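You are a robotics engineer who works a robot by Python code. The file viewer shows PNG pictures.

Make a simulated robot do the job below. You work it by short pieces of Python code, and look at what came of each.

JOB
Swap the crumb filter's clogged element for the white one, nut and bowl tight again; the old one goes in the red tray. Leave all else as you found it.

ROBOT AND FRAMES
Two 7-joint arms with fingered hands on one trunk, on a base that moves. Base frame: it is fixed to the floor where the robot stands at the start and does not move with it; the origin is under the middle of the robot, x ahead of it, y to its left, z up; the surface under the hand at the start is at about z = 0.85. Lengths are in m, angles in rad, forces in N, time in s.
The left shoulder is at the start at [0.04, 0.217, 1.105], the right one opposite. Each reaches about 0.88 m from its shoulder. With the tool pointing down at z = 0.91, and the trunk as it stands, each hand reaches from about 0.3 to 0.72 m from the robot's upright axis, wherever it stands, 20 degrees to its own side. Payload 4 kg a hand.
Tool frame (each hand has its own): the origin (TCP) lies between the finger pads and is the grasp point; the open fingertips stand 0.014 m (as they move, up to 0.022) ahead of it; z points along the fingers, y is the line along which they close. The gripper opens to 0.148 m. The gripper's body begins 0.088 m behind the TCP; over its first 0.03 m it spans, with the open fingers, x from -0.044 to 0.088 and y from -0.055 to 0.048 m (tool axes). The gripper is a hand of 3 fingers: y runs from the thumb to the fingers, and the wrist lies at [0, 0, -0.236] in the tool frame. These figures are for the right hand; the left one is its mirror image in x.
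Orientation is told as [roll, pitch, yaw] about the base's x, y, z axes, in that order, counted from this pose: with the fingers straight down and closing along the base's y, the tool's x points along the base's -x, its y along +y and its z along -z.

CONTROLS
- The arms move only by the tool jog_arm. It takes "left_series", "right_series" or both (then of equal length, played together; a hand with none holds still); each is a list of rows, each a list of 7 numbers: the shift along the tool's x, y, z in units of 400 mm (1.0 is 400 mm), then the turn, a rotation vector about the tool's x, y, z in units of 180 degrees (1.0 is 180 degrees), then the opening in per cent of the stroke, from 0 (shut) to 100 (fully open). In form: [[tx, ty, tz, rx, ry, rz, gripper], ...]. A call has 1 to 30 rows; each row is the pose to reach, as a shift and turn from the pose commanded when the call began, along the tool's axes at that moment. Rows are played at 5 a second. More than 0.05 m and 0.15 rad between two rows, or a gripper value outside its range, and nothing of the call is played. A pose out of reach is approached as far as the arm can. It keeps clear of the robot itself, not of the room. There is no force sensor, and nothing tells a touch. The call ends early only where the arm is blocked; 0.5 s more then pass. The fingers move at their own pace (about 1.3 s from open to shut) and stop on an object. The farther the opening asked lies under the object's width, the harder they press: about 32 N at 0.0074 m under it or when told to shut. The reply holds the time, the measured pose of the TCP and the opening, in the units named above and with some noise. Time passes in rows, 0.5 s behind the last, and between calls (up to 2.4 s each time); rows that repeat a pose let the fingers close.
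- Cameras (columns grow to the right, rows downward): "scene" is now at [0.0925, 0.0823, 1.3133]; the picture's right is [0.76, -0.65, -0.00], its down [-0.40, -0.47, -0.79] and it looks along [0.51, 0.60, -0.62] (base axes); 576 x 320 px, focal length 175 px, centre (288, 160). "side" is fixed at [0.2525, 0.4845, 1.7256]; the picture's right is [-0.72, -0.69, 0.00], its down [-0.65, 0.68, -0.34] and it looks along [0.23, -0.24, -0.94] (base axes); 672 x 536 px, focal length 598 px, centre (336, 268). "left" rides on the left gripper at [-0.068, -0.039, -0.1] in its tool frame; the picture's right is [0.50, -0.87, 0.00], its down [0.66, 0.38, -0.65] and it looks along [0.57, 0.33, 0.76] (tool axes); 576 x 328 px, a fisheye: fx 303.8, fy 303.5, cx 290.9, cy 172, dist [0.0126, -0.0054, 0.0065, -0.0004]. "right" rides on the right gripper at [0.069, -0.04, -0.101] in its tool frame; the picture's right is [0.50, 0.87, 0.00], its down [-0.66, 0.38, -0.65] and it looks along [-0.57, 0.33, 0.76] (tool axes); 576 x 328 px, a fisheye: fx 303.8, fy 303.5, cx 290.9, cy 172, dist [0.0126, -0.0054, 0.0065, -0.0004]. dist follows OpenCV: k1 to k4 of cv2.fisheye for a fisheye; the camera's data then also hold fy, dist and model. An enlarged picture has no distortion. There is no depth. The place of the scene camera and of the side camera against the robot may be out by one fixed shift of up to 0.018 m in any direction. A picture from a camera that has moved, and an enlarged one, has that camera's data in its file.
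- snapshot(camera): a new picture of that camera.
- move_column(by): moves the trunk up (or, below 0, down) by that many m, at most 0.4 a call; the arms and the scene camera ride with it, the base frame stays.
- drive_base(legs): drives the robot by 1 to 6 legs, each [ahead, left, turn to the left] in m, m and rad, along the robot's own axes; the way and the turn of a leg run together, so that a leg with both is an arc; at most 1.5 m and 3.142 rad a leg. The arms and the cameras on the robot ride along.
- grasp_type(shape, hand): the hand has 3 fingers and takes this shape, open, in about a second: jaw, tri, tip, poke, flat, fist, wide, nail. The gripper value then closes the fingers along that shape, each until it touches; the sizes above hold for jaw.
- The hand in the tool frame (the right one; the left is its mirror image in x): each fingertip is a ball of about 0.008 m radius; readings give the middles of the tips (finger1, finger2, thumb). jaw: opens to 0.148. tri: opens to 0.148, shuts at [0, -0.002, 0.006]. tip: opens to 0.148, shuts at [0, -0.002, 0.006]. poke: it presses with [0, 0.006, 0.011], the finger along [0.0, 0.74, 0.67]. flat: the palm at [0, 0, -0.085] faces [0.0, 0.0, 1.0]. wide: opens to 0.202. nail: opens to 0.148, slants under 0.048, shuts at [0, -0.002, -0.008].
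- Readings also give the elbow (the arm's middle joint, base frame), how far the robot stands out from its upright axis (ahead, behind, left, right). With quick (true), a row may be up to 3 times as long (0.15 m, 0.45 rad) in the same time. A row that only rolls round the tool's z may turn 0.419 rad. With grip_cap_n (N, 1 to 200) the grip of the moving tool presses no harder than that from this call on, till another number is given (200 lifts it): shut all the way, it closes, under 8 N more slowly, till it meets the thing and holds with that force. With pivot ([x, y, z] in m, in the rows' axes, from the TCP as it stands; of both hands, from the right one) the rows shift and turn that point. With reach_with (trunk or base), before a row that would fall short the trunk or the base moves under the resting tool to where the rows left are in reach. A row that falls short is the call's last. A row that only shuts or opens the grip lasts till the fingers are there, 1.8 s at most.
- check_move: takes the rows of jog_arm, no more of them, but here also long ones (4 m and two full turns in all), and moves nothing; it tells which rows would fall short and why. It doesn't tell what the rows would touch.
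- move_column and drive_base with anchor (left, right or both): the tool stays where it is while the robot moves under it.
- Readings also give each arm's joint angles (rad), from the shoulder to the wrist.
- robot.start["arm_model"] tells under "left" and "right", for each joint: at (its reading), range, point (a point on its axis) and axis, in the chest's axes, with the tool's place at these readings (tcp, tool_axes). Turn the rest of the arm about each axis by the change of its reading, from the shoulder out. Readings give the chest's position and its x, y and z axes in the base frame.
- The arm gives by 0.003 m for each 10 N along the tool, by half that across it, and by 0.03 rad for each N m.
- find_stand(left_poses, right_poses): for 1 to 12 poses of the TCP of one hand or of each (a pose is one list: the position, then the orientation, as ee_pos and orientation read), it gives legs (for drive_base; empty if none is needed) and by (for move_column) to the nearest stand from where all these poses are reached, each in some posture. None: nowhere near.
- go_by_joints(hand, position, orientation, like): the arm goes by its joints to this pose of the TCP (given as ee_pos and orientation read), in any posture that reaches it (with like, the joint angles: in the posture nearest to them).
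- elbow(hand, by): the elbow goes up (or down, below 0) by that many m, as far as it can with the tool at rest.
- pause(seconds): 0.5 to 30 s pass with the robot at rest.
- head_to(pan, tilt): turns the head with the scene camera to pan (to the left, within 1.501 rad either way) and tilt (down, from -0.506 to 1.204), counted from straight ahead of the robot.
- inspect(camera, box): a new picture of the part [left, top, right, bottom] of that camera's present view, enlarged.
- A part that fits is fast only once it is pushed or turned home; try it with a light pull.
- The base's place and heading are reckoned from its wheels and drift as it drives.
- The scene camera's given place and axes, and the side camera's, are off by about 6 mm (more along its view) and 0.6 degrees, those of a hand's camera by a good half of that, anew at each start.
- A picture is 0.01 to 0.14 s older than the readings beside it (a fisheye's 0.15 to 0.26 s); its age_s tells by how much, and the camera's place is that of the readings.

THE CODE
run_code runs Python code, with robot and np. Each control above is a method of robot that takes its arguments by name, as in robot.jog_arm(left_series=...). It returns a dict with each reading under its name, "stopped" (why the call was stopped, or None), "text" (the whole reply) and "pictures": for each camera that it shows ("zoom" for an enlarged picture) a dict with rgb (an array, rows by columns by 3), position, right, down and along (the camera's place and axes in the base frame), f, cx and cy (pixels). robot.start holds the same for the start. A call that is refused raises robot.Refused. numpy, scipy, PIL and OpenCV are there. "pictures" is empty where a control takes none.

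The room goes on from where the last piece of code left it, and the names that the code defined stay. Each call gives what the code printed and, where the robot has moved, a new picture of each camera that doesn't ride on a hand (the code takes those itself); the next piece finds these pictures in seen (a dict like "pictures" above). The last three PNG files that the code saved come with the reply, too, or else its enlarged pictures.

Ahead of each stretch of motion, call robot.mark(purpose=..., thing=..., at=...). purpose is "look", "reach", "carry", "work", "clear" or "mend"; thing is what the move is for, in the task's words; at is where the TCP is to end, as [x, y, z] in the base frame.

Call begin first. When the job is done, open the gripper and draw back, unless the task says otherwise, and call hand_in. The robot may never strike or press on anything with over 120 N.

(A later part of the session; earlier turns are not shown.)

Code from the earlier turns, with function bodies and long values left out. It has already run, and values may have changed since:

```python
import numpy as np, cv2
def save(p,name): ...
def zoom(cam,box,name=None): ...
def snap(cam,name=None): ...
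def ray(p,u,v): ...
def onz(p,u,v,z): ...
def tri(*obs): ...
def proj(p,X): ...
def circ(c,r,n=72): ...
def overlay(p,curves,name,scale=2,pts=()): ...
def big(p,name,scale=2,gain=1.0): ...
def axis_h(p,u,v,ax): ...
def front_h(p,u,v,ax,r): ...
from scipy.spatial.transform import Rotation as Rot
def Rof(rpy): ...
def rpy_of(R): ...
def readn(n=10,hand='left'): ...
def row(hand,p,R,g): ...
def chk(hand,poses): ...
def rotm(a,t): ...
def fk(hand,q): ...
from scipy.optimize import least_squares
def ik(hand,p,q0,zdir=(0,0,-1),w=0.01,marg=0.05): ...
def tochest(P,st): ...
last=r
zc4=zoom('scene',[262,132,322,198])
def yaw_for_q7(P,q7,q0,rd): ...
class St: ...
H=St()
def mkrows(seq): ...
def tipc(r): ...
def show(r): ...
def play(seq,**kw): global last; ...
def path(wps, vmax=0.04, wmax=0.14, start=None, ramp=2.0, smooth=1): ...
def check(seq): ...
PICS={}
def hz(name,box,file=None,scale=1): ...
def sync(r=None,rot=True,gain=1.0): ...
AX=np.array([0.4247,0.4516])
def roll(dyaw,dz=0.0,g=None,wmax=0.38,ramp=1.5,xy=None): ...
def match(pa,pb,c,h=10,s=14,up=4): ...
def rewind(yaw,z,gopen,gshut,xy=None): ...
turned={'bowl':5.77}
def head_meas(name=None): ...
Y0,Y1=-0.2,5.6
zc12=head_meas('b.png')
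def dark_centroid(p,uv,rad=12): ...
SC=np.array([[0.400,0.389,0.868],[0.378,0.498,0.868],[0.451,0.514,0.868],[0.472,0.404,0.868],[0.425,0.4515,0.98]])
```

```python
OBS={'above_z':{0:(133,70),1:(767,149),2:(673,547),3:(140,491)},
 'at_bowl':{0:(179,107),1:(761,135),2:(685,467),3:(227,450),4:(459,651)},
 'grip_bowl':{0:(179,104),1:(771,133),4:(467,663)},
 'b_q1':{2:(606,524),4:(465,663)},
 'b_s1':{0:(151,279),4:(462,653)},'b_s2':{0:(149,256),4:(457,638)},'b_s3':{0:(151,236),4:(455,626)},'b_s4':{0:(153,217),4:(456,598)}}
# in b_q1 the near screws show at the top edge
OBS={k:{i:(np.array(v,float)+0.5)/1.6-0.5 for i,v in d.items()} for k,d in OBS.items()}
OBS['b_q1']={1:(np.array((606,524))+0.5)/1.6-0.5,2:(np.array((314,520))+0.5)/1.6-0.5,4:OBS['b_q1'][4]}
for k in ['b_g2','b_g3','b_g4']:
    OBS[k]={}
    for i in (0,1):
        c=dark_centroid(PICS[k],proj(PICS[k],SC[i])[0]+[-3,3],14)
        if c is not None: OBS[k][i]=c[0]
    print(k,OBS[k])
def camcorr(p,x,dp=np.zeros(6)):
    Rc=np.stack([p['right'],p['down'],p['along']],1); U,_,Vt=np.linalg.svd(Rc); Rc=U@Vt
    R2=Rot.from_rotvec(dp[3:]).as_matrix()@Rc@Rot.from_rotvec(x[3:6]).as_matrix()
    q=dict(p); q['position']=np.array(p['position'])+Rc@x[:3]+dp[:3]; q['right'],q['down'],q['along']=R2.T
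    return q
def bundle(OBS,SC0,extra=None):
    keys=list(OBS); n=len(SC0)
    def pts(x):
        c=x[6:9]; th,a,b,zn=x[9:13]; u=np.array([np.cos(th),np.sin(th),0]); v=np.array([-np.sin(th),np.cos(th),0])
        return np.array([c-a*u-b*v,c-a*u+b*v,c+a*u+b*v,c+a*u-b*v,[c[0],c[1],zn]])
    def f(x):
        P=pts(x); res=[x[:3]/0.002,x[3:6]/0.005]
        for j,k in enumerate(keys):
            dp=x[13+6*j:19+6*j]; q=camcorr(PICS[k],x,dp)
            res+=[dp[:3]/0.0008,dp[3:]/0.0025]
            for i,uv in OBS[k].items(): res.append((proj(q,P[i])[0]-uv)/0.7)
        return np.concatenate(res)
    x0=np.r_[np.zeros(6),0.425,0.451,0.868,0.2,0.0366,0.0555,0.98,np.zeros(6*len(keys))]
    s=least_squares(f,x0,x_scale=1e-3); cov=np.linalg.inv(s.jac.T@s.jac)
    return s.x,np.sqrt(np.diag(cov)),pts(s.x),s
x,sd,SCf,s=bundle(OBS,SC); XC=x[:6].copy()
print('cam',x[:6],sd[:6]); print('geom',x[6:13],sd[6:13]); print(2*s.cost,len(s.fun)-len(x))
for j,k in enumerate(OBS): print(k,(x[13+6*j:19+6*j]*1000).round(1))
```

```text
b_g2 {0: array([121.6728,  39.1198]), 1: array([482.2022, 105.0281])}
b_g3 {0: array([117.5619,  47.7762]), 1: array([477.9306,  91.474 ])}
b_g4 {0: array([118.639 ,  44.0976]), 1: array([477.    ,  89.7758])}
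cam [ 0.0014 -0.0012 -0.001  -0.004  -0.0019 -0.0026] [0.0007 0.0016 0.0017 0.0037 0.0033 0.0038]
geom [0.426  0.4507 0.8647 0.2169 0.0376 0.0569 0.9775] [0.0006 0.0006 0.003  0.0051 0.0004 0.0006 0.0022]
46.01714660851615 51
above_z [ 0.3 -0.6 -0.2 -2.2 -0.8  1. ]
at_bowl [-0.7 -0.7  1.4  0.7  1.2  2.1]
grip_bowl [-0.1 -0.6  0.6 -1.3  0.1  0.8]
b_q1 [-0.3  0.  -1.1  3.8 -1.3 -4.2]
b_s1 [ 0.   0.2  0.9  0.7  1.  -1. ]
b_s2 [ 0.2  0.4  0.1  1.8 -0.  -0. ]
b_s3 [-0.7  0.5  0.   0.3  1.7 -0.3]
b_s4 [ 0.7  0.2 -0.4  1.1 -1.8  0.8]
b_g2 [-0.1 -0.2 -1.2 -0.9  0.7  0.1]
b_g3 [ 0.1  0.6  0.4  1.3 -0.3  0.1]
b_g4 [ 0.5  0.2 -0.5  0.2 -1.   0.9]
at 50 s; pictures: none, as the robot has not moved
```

```python
def fitcam(p,uvs,P):
    def f(d):
        q=camcorr(p,np.zeros(6),d); return np.r_[((proj(q,P)-uvs)/0.5).ravel(),d[:3]/0.012,d[3:]/0.01]
    s=least_squares(f,np.zeros(6),x_scale=1e-3); print('fit',s.x,s.fun[:-6].round(1)); return camcorr(p,np.zeros(6),s.x),s.x
uv=(np.array([(955,590),(511,655),(477,430),(883,376),(713,187)])+0.5)/2.5-0.5
q12,dC=fitcam(zc12,uv,SCf)
axf=SCf[4,:2]
# plate's front corners: top and bottom
u=np.array([np.cos(x[9]),np.sin(x[9])])
def onplane(p,uv,n,c):
    o,d=ray(p,*uv); t=(c-o[:2]@n)/(d[:2]@n); return o+t*d
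for zt in (0.860,0.862):
    A=onz(q12,472/2.5,715/2.5,zt); B=onz(q12,1012/2.5,635/2.5,zt); A2=onz(q12,429/2.5,415/2.5,zt)
    print(zt,'front edge',(A[:2]-axf)@u,(B[:2]-axf)@u,'back',(A2[:2]-axf)@u,'bottom',onplane(q12,(472/2.5,753/2.5),u,A[:2]@u)[2],onplane(q12,(1010/2.5,671/2.5),u,B[:2]@u)[2])
print('housing bottom',front_h(q12,708/2.5,618/2.5,axf,0.0345),'housing top',front_h(q12,710/2.5,531/2.5,axf,0.034),'collar bottom (+5.7)',front_h(q12,710/2.5,503/2.5,axf,0.030),'flange bottom',front_h(q12,712/2.5,308/2.5,axf,0.0188),'cap bottom',front_h(q12,712/2.5,323/2.5,axf,0.019))
for n,(a,b) in dict(housL=(574,440),housR=(845,440),colL=(587,365),colR=(833,365),flL=(631,255),flR=(794,255),nutL=(654,190),nutR=(772,190),knob=(714,68)).items(): print(n,axis_h(q12,a/2.5,b/2.5,axf))
overlay(q12,[circ([*axf,z],r_) for r_,z in [(0.013,0.9775),(0.0188,0.959),(0.019,0.956),(0.030,0.9027),(0.034,0.897),(0.0345,0.862)]],'a.png',2.5)
```

```text
fit [-0.0043  0.005  -0.0022  0.0031  0.0004  0.0024] [ 0.4 -0.5 -0.4 -0.5 -0.5  0.4  0.3  0.2  0.2  0.5]
0.86 front edge -0.05067294410818719 -0.05088241825155297 back 0.04945560561083364 bottom 0.8435138413527665 0.844028186300229
0.862 front edge -0.05203397578154911 -0.05224249059501738 back 0.04763601466237906 bottom 0.8455893431050596 0.8461013325041101
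housing bottom 0.8625 housing top 0.8968 collar bottom (+5.7) 0.9025 flange bottom 0.9578 cap bottom 0.9532
housL (np.float64(0.894), 0.034)
housR (np.float64(0.896), -0.0345)
colL (np.float64(0.921), 0.0299)
colR (np.float64(0.9225), -0.03)
flL (np.float64(0.9568), 0.0186)
flR (np.float64(0.9577), -0.0191)
nutL (np.float64(0.9767), 0.0131)
nutR (np.float64(0.9773), -0.0134)
knob (np.float64(1.0115), 0.0001)
at 50 s; pictures: a.png
```

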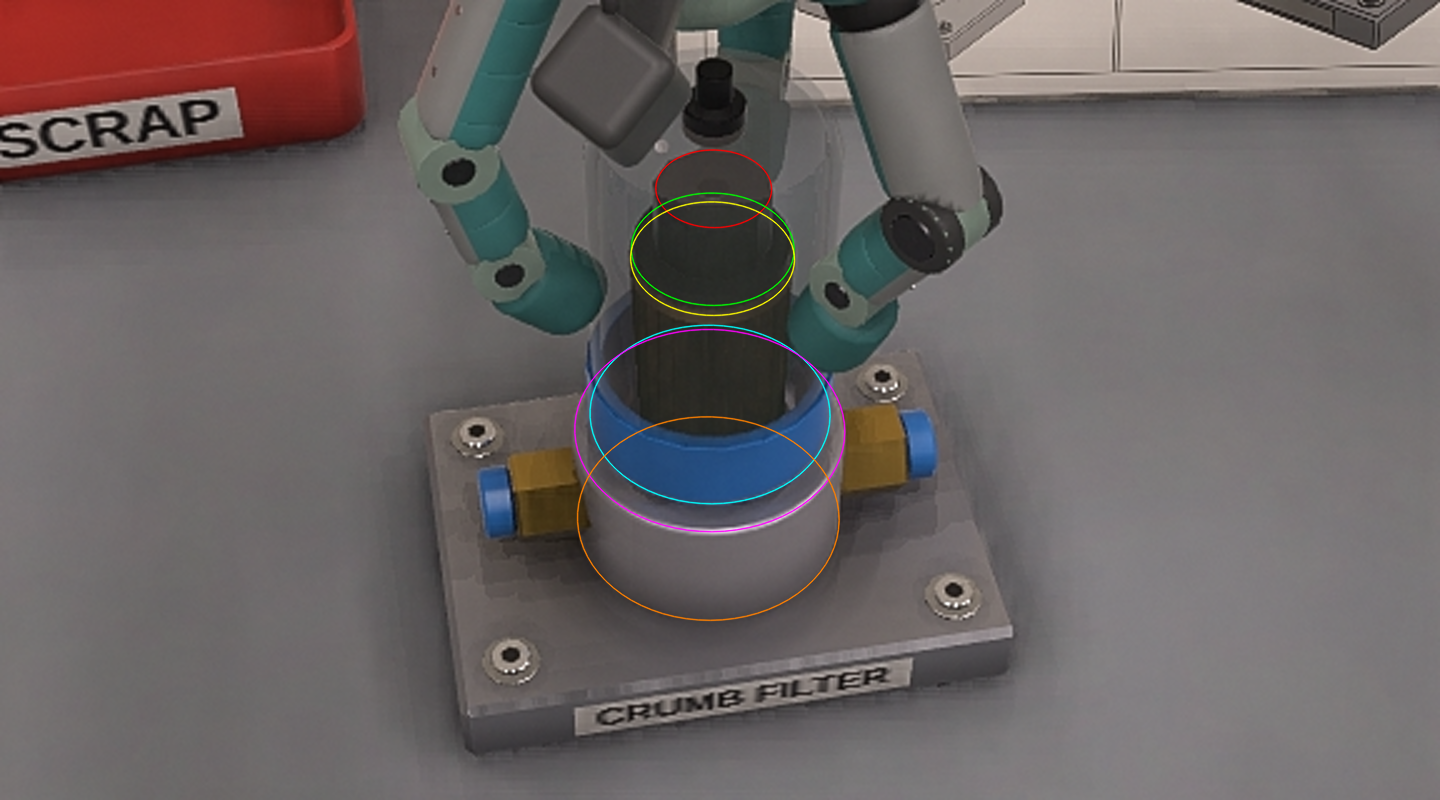

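```python
def smooth(seq,start=None,n=1):
    A=np.array([list((start or (H.p,))[0])]+[list(s[0]) for s in seq])
    for _ in range(n):
        B=A.copy(); B[1:-1]=0.25*A[:-2]+0.5*A[1:-1]+0.25*A[2:]; A=B
    return [(A[i+1],s[1],s[2]) for i,s in enumerate(seq)]
BP=np.array([0.388,0.612]); D=BP-AX
seq=path([([*AX,0.995],5.6,30),([*AX,1.054],5.15,30),([*(AX+0.15*D),1.07],4.9,30),([*(AX+0.7*D),1.06],4.3,30),([*BP,1.0],3.7,30),([*BP,0.935],3.2,30),([*BP,0.916],3.1,30)],vmax=0.025,wmax=0.145)
seq=smooth(seq)+[(np.array([*BP,0.9125]),3.1,30),(np.array([*BP,0.9105]),3.1,30)]
print(len(seq),check(seq))
robot.mark(purpose='carry',thing="the filter's bowl, set aside on the bench",at=[*BP,0.9105])
r=play(seq)
z12=hz('b_park',[170,0,410,260],'a.png',1.6)
zc15=zoom('scene',[190,125,325,215]); big(zc15,'b.png',2.5)
```

```text
23 every row is in reach
right fingertips at the last pose, as now bent (base frame): [[0.417, 0.594, 0.906], [0.36, 0.596, 0.906], [0.39, 0.645, 0.906]]
t 54.8 stop None | pos [0.388  0.6125 0.911 ] d [0.  0.5 0.5] | ori [0.001, 0.0, 3.098] dyaw -0.002 | w 0.0529 tipc [-0.1  0.4] 32.1 4.8 | q [1.792, 0.48, -1.735, 1.866, -1.943, 1.752, -0.093]
at 55 s; pictures: scene, side, a.png, b.png
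```

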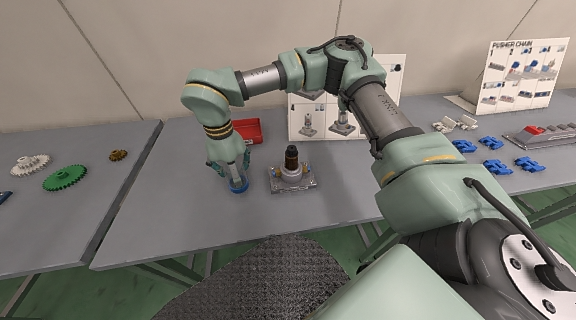

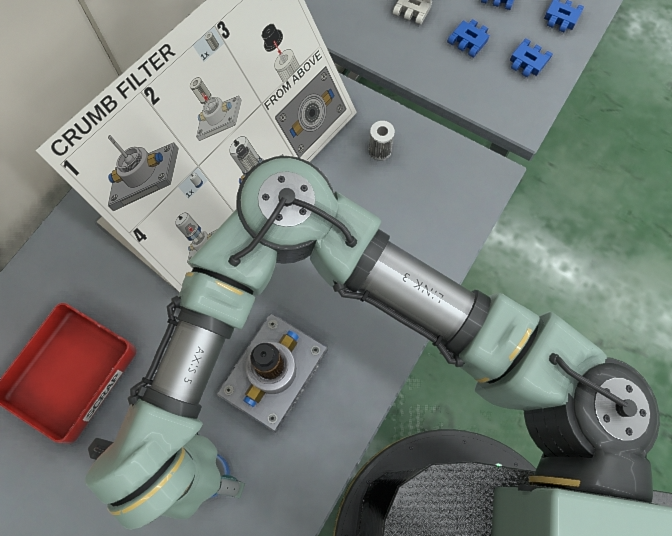

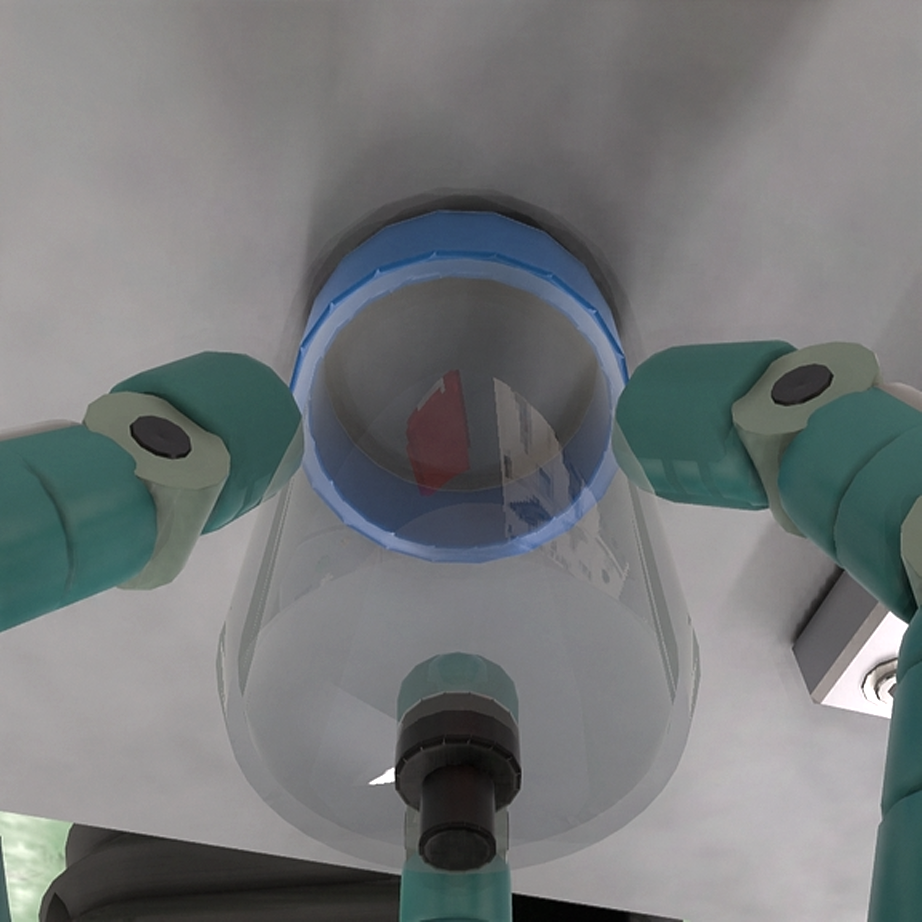

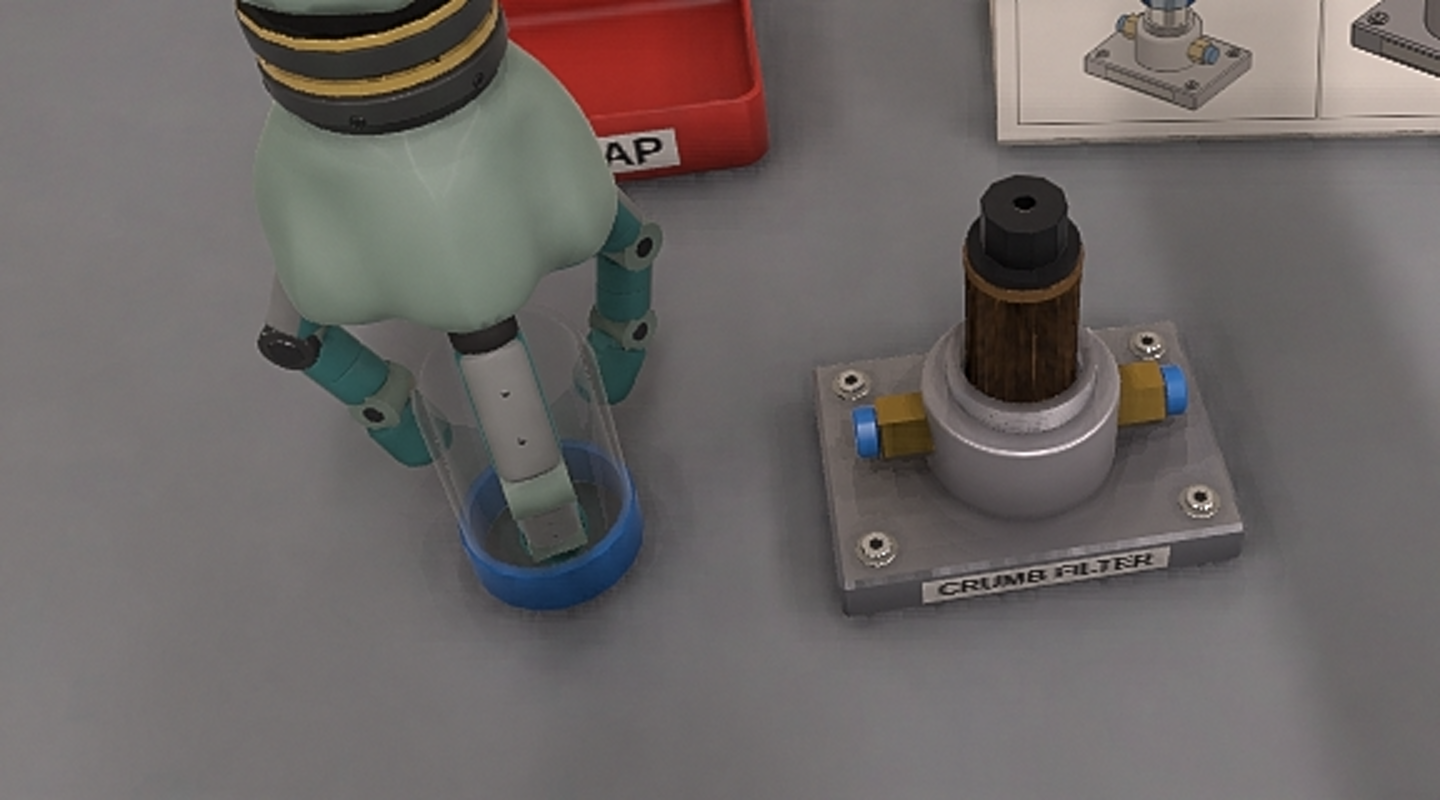

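```python
uv=(np.array([(1199,497),(876,544),(851,381),(1148,341),(1024,203)])+0.5)/2.5-0.5
q15,dC=fitcam(zc15,uv,SCf)
overlay(q15,[circ([BP[0]+0.001,BP[1]-0.0005,z],0.030) for z in (0.845,0.865)],'a.png',2.5)
print(front_h(q15,543/2.5,609/2.5,BP+[0.001,-0.0005],0.030))
zc16=zoom('scene',[277,140,307,180]); big(zc16,'b.png',2.5,1.6)
```

```text
fit [-0.0061  0.0044 -0.0016  0.0036 -0.0019  0.003 ] [ 0.8 -0.3 -0.3 -0.2 -0.2 -0.3 -0.4  0.3 -0.1  0.4]
0.8506
at 55 s; pictures: a.png, b.png
```

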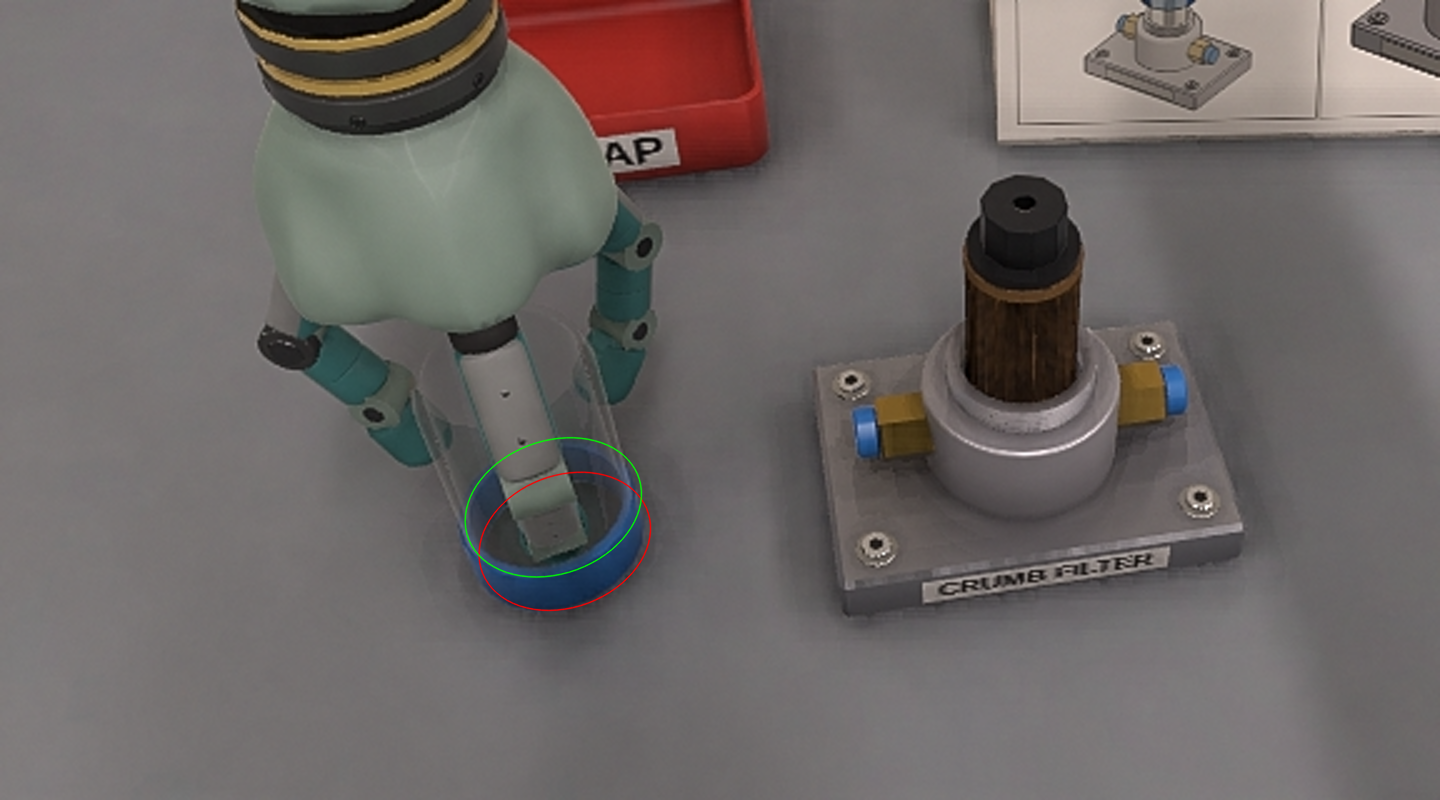

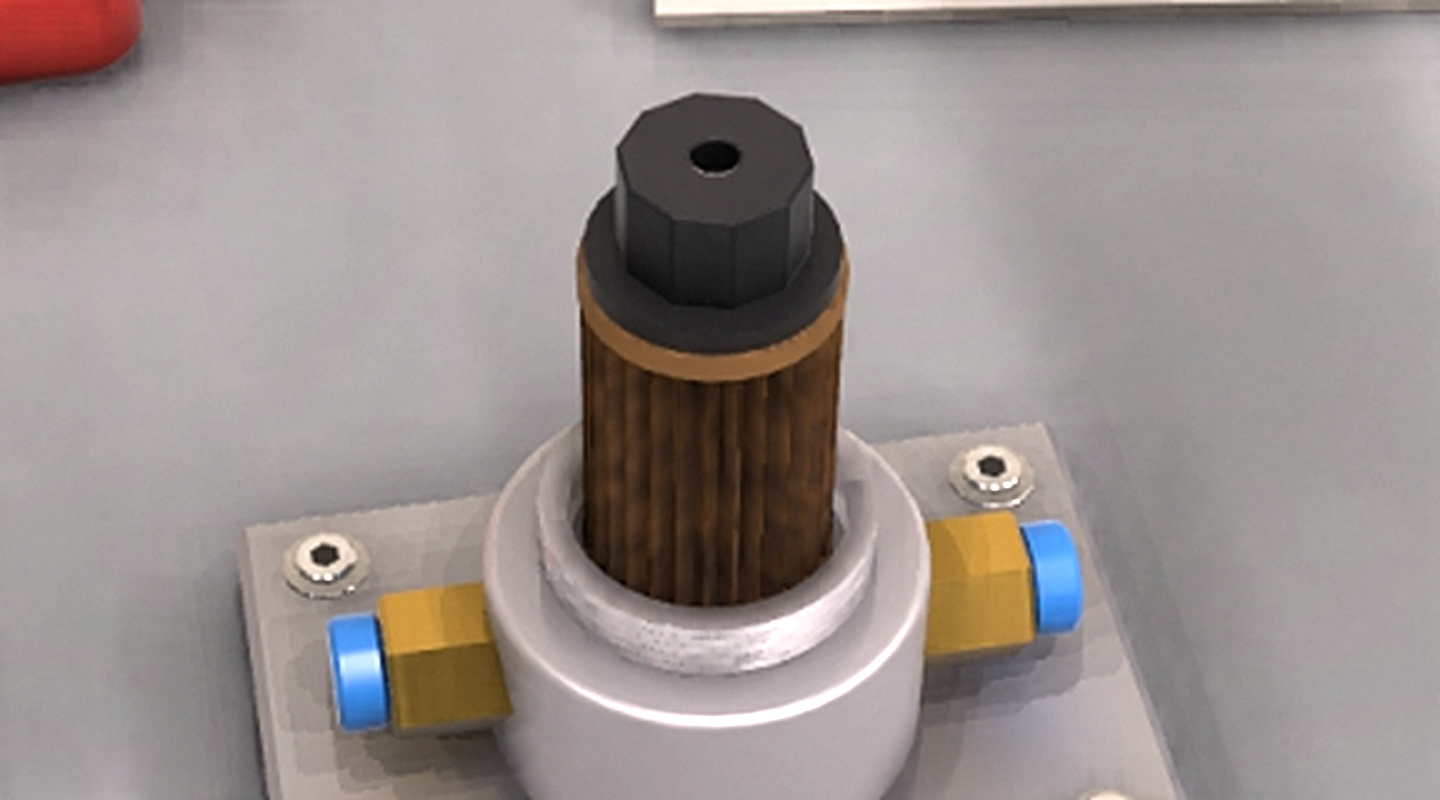

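```python
robot.mark(purpose='clear',thing="the filter's bowl",at=[*BP,0.99])
r=play([(H.p.copy(),H.yaw,50)]+path([([*BP,0.975],2.5,52)],vmax=0.025,wmax=0.145,ramp=1.0,start=(H.p,H.yaw,50)))
D=AX-BP
seq=smooth(path([([*(BP+0.1*D),1.005],2.2,50),([*(BP+0.5*D),1.025],1.4,42),([*(BP+0.92*D),1.018],0.6,34),([*AX,1.003],0.3,32),([*AX,0.978],-0.2,30)],vmax=0.025,wmax=0.145,ramp=1.5))
print(len(seq),check(seq))
robot.mark(purpose='reach',thing="the filter's nut",at=[*AX,0.977])
r=play(seq)
z13=hz('at_nut',[200,60,380,260],'a.png',1.6)
zc17=zoom('scene',[272,135,312,180]); big(zc17,'b.png',2.5,1.4)
```

```text
t 58.1 stop None | pos [0.3884 0.6116 0.9746] d [ 0.4 -0.4 -0.4] | ori [0.004, -0.002, 2.504] dyaw 0.004 | w 0.0757 tipc [0.2 0.1] 46.6 5.7 | q [1.878, 0.478, -1.648, 1.817, -1.904, 1.908, 0.398]
21 every row is in reach
right fingertips at the last pose, as now bent (base frame): [[0.391, 0.482, 0.972], [0.469, 0.466, 0.973], [0.416, 0.406, 0.972]]
t 63.4 stop None | pos [0.4249 0.4511 0.9782] d [ 0.2 -0.5  0.2] | ori [-0.001, 0.003, -0.196] dyaw 0.004 | w 0.0436 tipc [ 0.5 -0.3] 30.0 6.2 | q [1.726, 0.935, -1.381, 2.126, -2.119, 2.236, 2.815]
at 63 s; pictures: scene, side, a.png, b.png
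```

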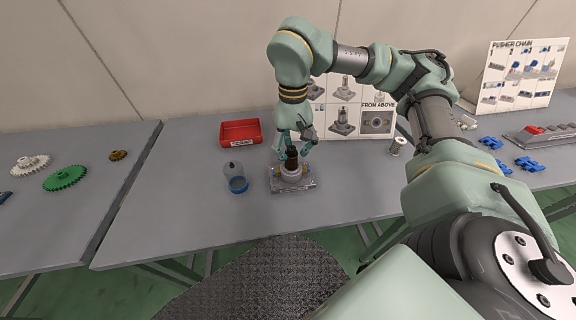

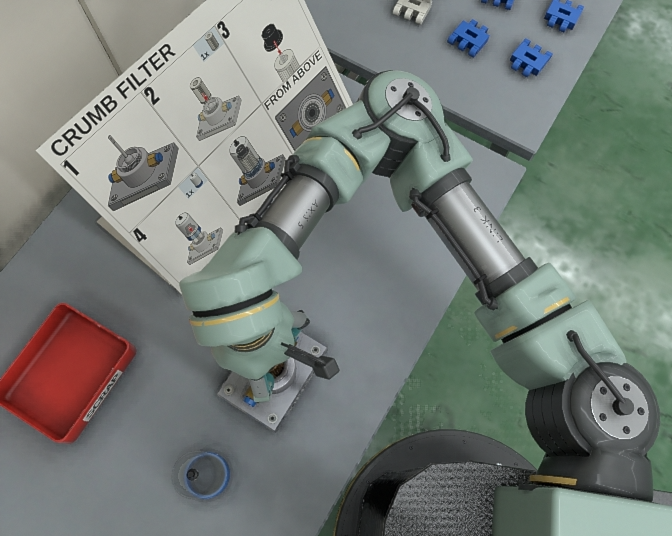

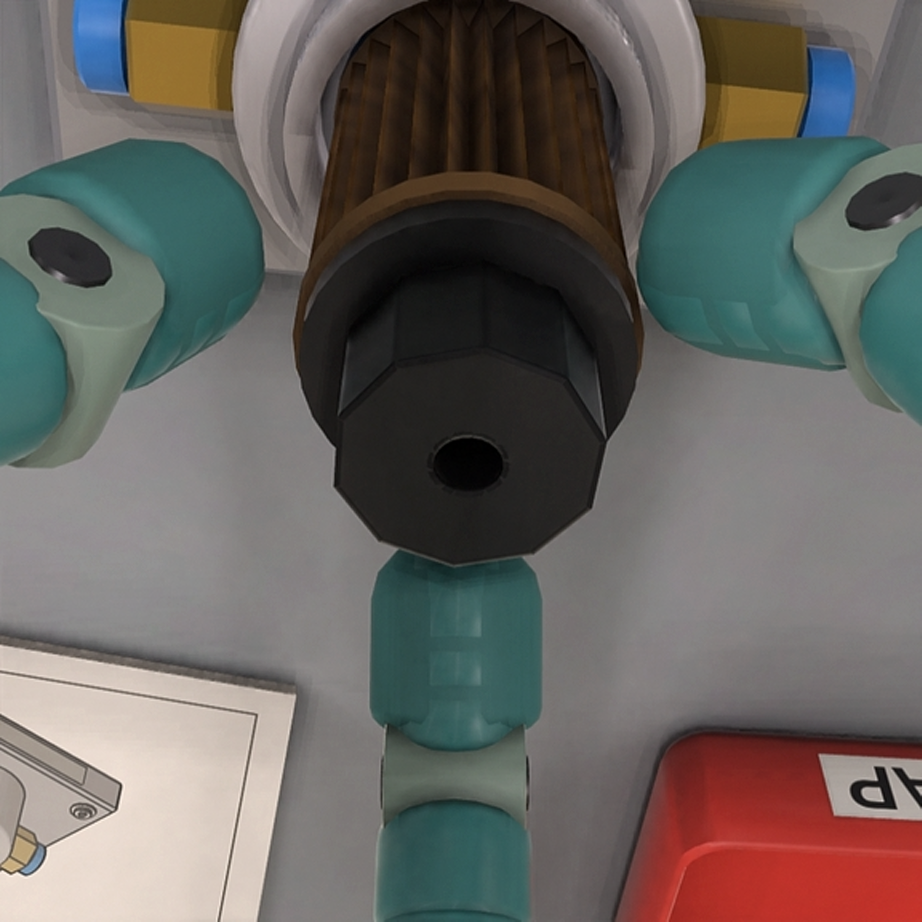

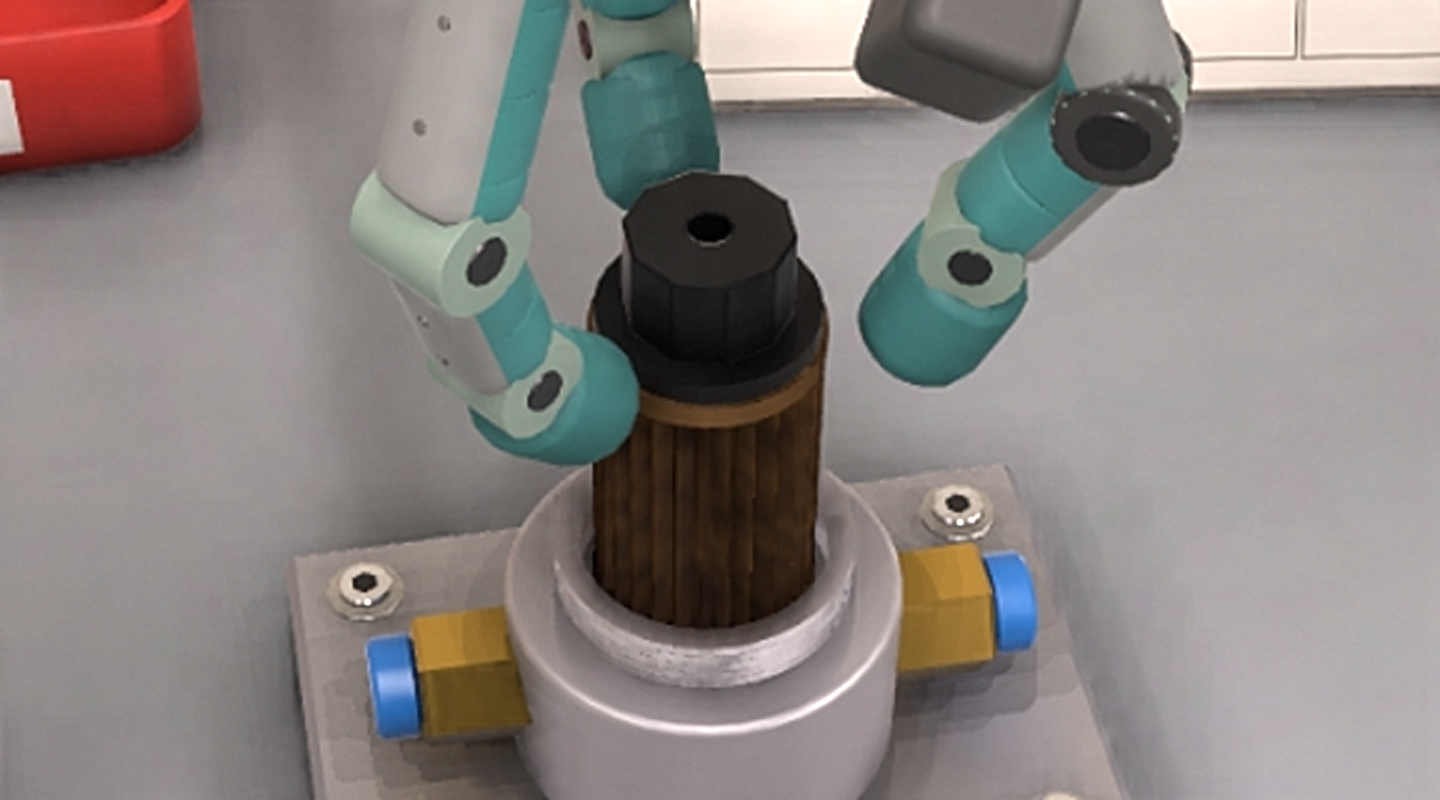

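```python
def ball(p,c,r):
    d=np.array(c)-np.array(p['position']); d/=np.linalg.norm(d); a=np.cross(d,[0,0,1.]); a/=np.linalg.norm(a); b=np.cross(d,a); t=np.linspace(0,2*np.pi,40)
    return np.array(c)+r*(np.outer(np.cos(t),a)+np.outer(np.sin(t),b))
def tips(r): return np.array(r['right_ee_pos'])+np.array(r['right_fingertips'])@Rof(r['right_orientation']).T
q13=camcorr(z13,XC)
print('nut top from hand',onz(q13,469/1.6,464/1.6,0.9775), axis_h(q13,469/1.6,464/1.6,axf))
uv=(np.array([(365,582),(957,502),(710,228)])+0.5)/2.5-0.5
q17,_=fitcam(camcorr(zc17,np.zeros(6),dC),uv,SCf[[2,3,4]])
print('knob bottom',front_h(q17,710/2.5,360/2.5,axf,0.0128),'flange top',front_h(q17,710/2.5,388/2.5,axf,0.0183),'flange bot',front_h(q17,710/2.5,402/2.5,axf,0.0183))
cur=[circ([*axf,z],r_) for r_,z in [(0.0135,0.9775),(0.0183,0.9605)]]
overlay(q13,cur+[ball(q13,t,0.008) for t in tips(last)],'a.png',1.6)
overlay(q17,cur+[ball(q17,t,0.008) for t in tips(last)],'b.png',2.5)
```

```text
nut top from hand [0.4272 0.4501 0.9775] (np.float64(0.9786), -0.001)
fit [-0.0007  0.0013  0.001  -0.0003  0.0009 -0.003 ] [ 0.  -0.1  0.   0.1 -0.  -0. ]
knob bottom 0.9613 flange top 0.9606 flange bot 0.9576
at 63 s; pictures: a.png, b.png
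```

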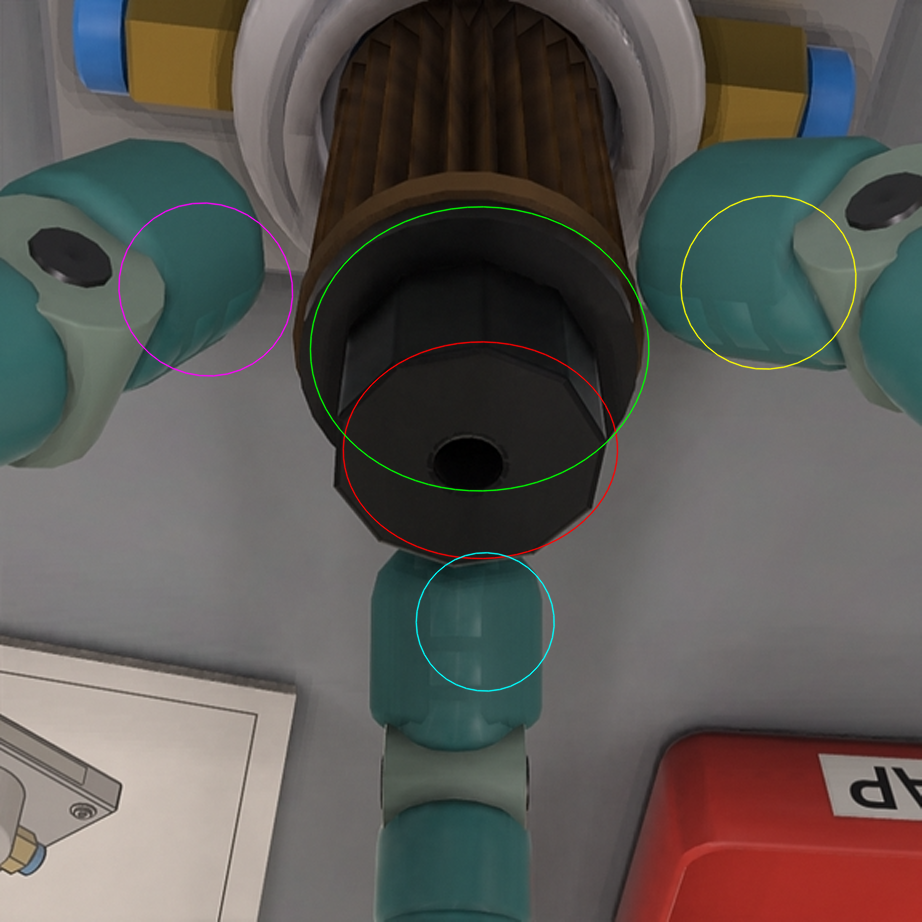

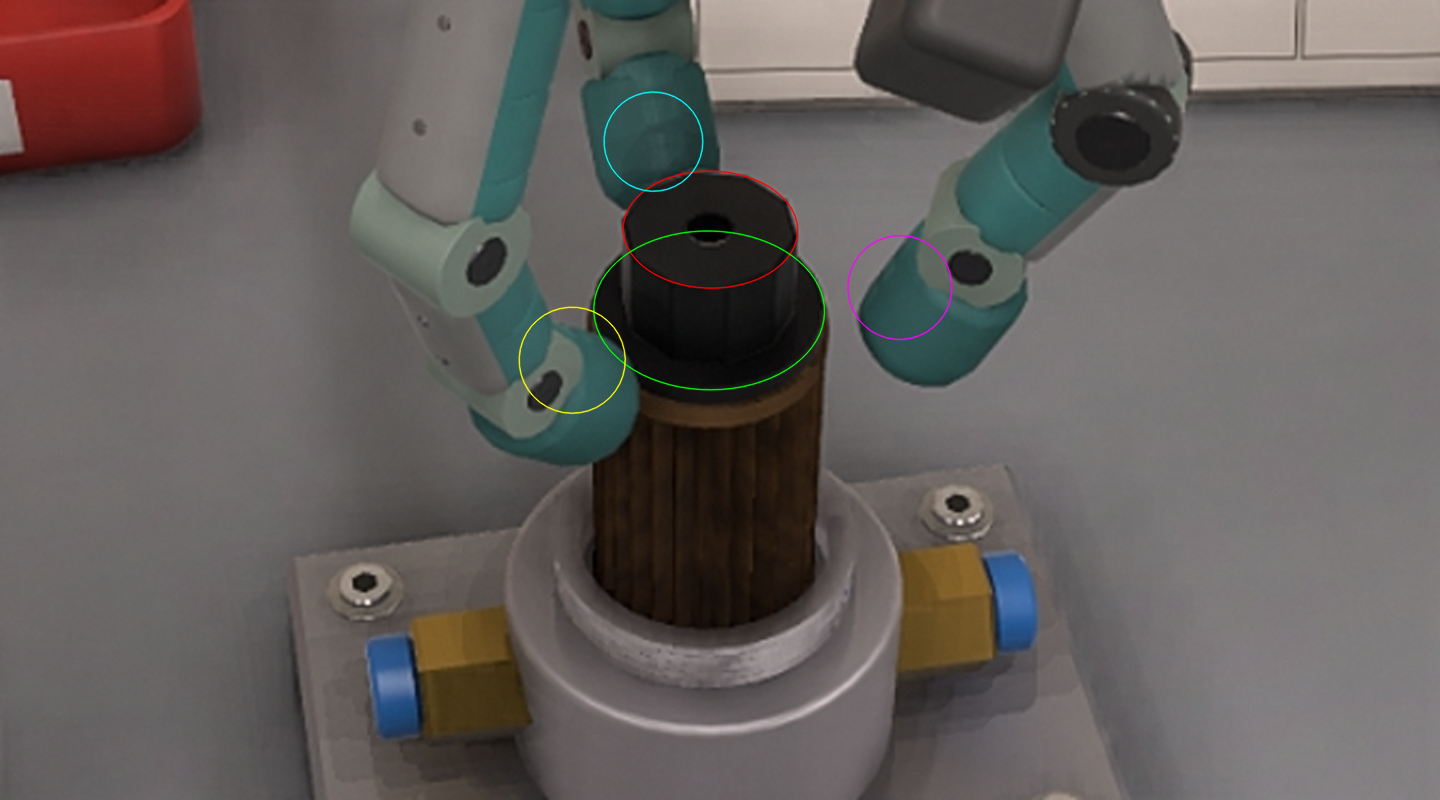

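```python
AX=np.array([0.4250,0.4521])
robot.mark(purpose='work',thing="unscrew the filter's nut",at=[*AX,0.983])
r=play([(np.array([*AX,0.982]),-0.2,26),(np.array([*AX,0.9825]),-0.2,23),(np.array([*AX,0.9825]),-0.2,8)]); print(r['right_fingertips'])
z14=hz('n_g1',[200,60,380,260],'a.png',1.6)
zc18=zoom('scene',[272,135,312,180]); big(zc18,'b.png',2.5,1.4)
```

```text
t 65.0 stop None | pos [0.4256 0.4513 0.9812] d [ 0.6 -0.8 -1.3] | ori [-0.001, 0.003, -0.196] dyaw 0.004 | w 0.0312 tipc [ 0.2 -0.4] 17.4 2.5 | q [1.733, 0.93, -1.381, 2.122, -2.115, 2.243, 2.812]
[[0.0147, 0.0093, 0.0019], [-0.0145, 0.0091, 0.0033], [0.0002, -0.0178, 0.0022]]
at 65 s; pictures: scene, side, a.png, b.png
```

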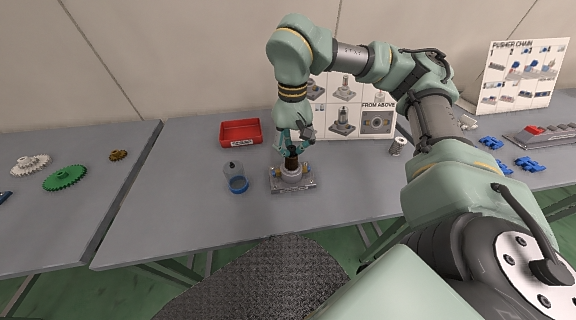

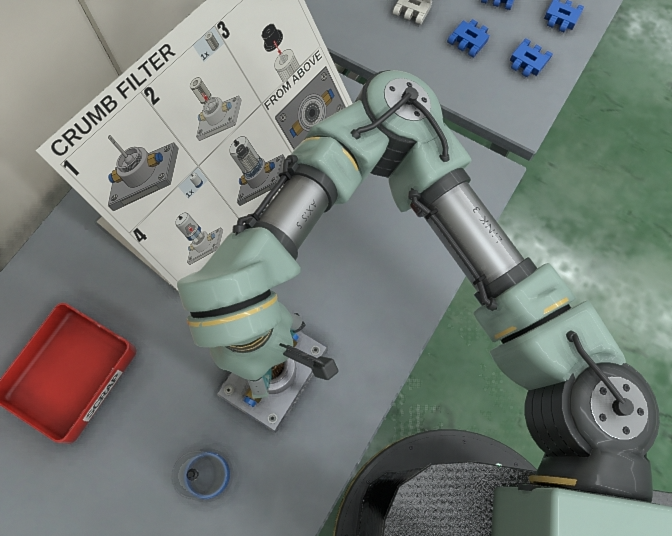

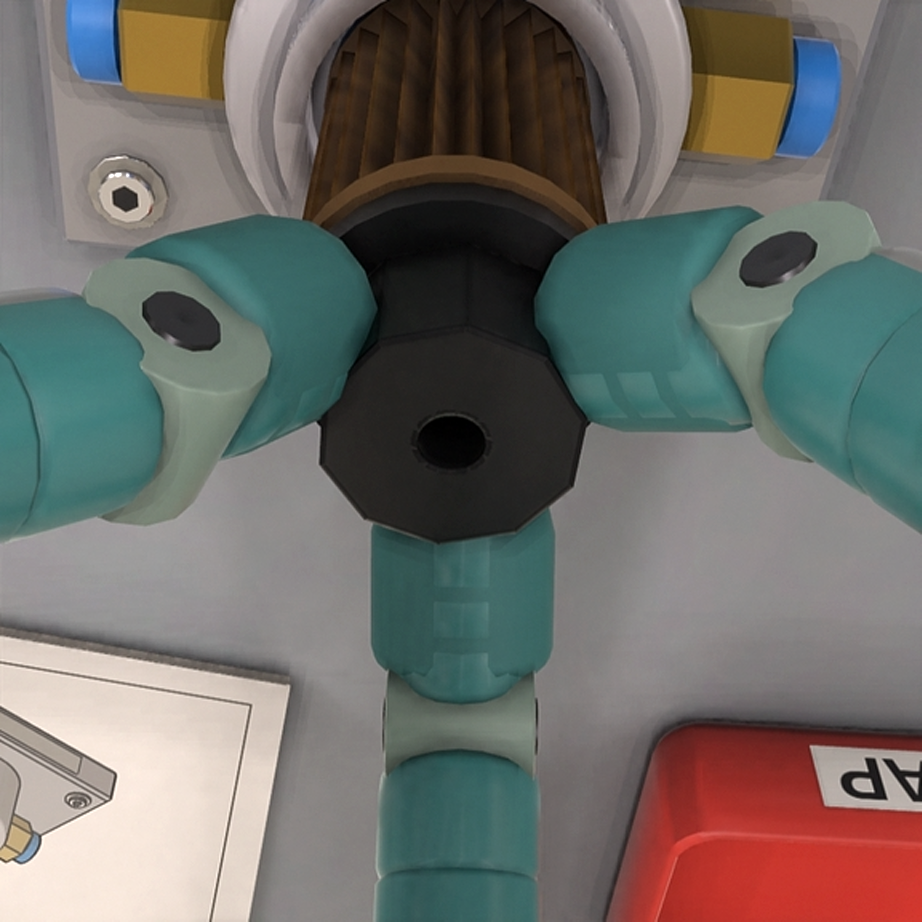

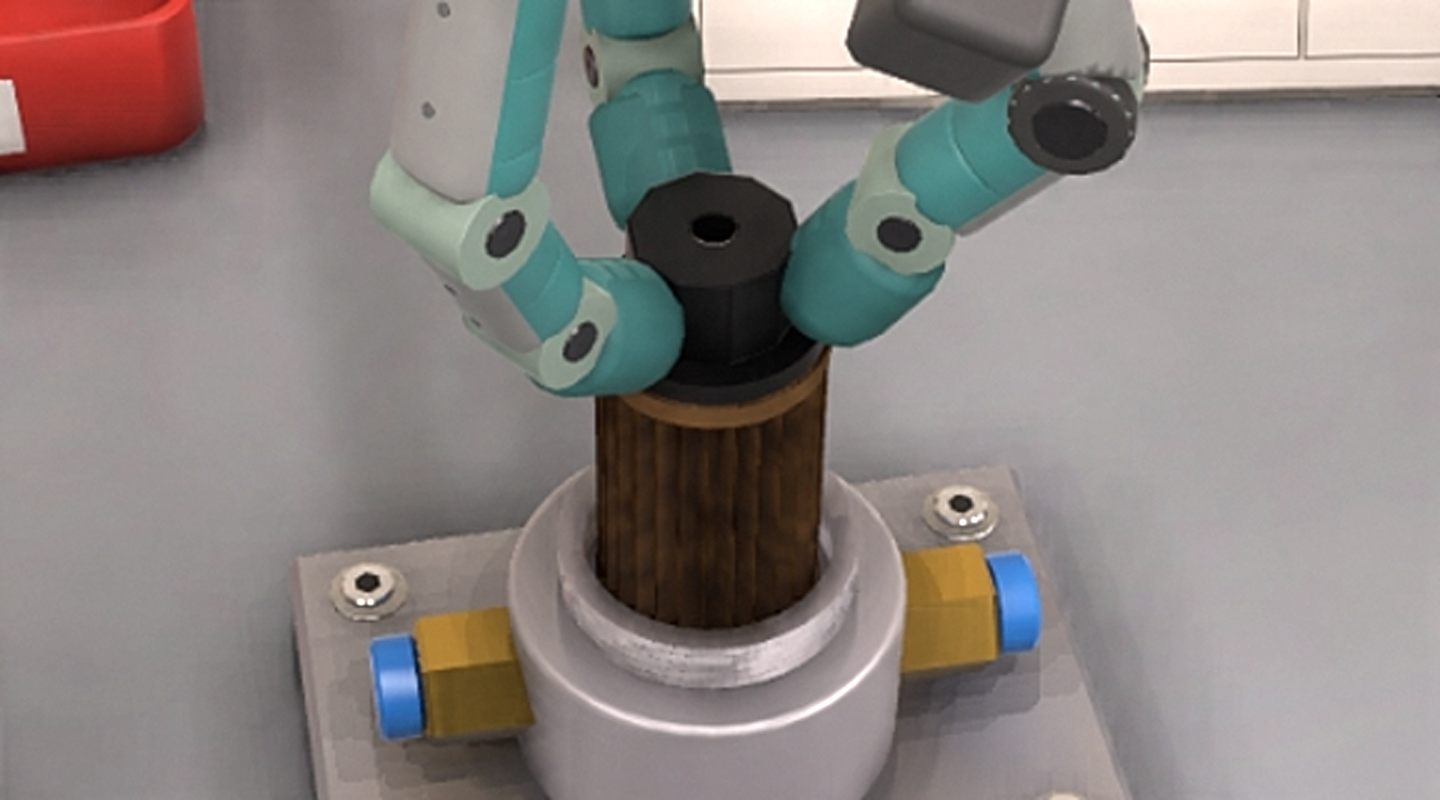

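```python
NB=[272,135,312,180]
def nut_meas(name=None,gain=1.4):
    z=zoom('scene',NB)
    if name: big(z,name,2.5,gain)
    s=[match(zc17,z,c,10,8) for c in [(146,233),(383,201)]]; k=match(zc17,z,(284,91),(16,11),22)
    good=[a[0] for a in s if a[1]>0.8]
    print('screws',s,'hole',k,'rise mm',round((np.mean(good,0)[1]-k[0][1])*0.568,2) if good else None)
    return z
seq=path([([*AX,0.9826],0.1,8),([*AX,0.9835],5.6,8)],wmax=0.4,ramp=3)
r=play(seq); turned['nut']=5.8; print(r['right_fingertips'])
z15=hz('n_s1',[200,60,380,260],'a.png',1.6); zc19=nut_meas('b.png')
```

```text
t 69.2 stop None | pos [0.4264 0.4507 0.9821] d [ 1.4 -1.4 -1.4] | ori [-0.002, -0.001, -0.687] dyaw -0.004 | w 0.0306 tipc [ 0.2 -0.4] 17.4 2.5 | q [2.143, 0.909, -1.918, 2.121, -1.785, 1.803, -2.836]
[[0.0147, 0.0093, 0.0019], [-0.0145, 0.0091, 0.0033], [0.0002, -0.0178, 0.0022]]
screws [(array([0.75, 0.  ]), 0.98), (array([0.75, 0.  ]), 0.98)] hole (array([ 1.25, -1.75]), 0.95) rise mm 0.99
at 69 s; pictures: scene, side, a.png, b.png
```

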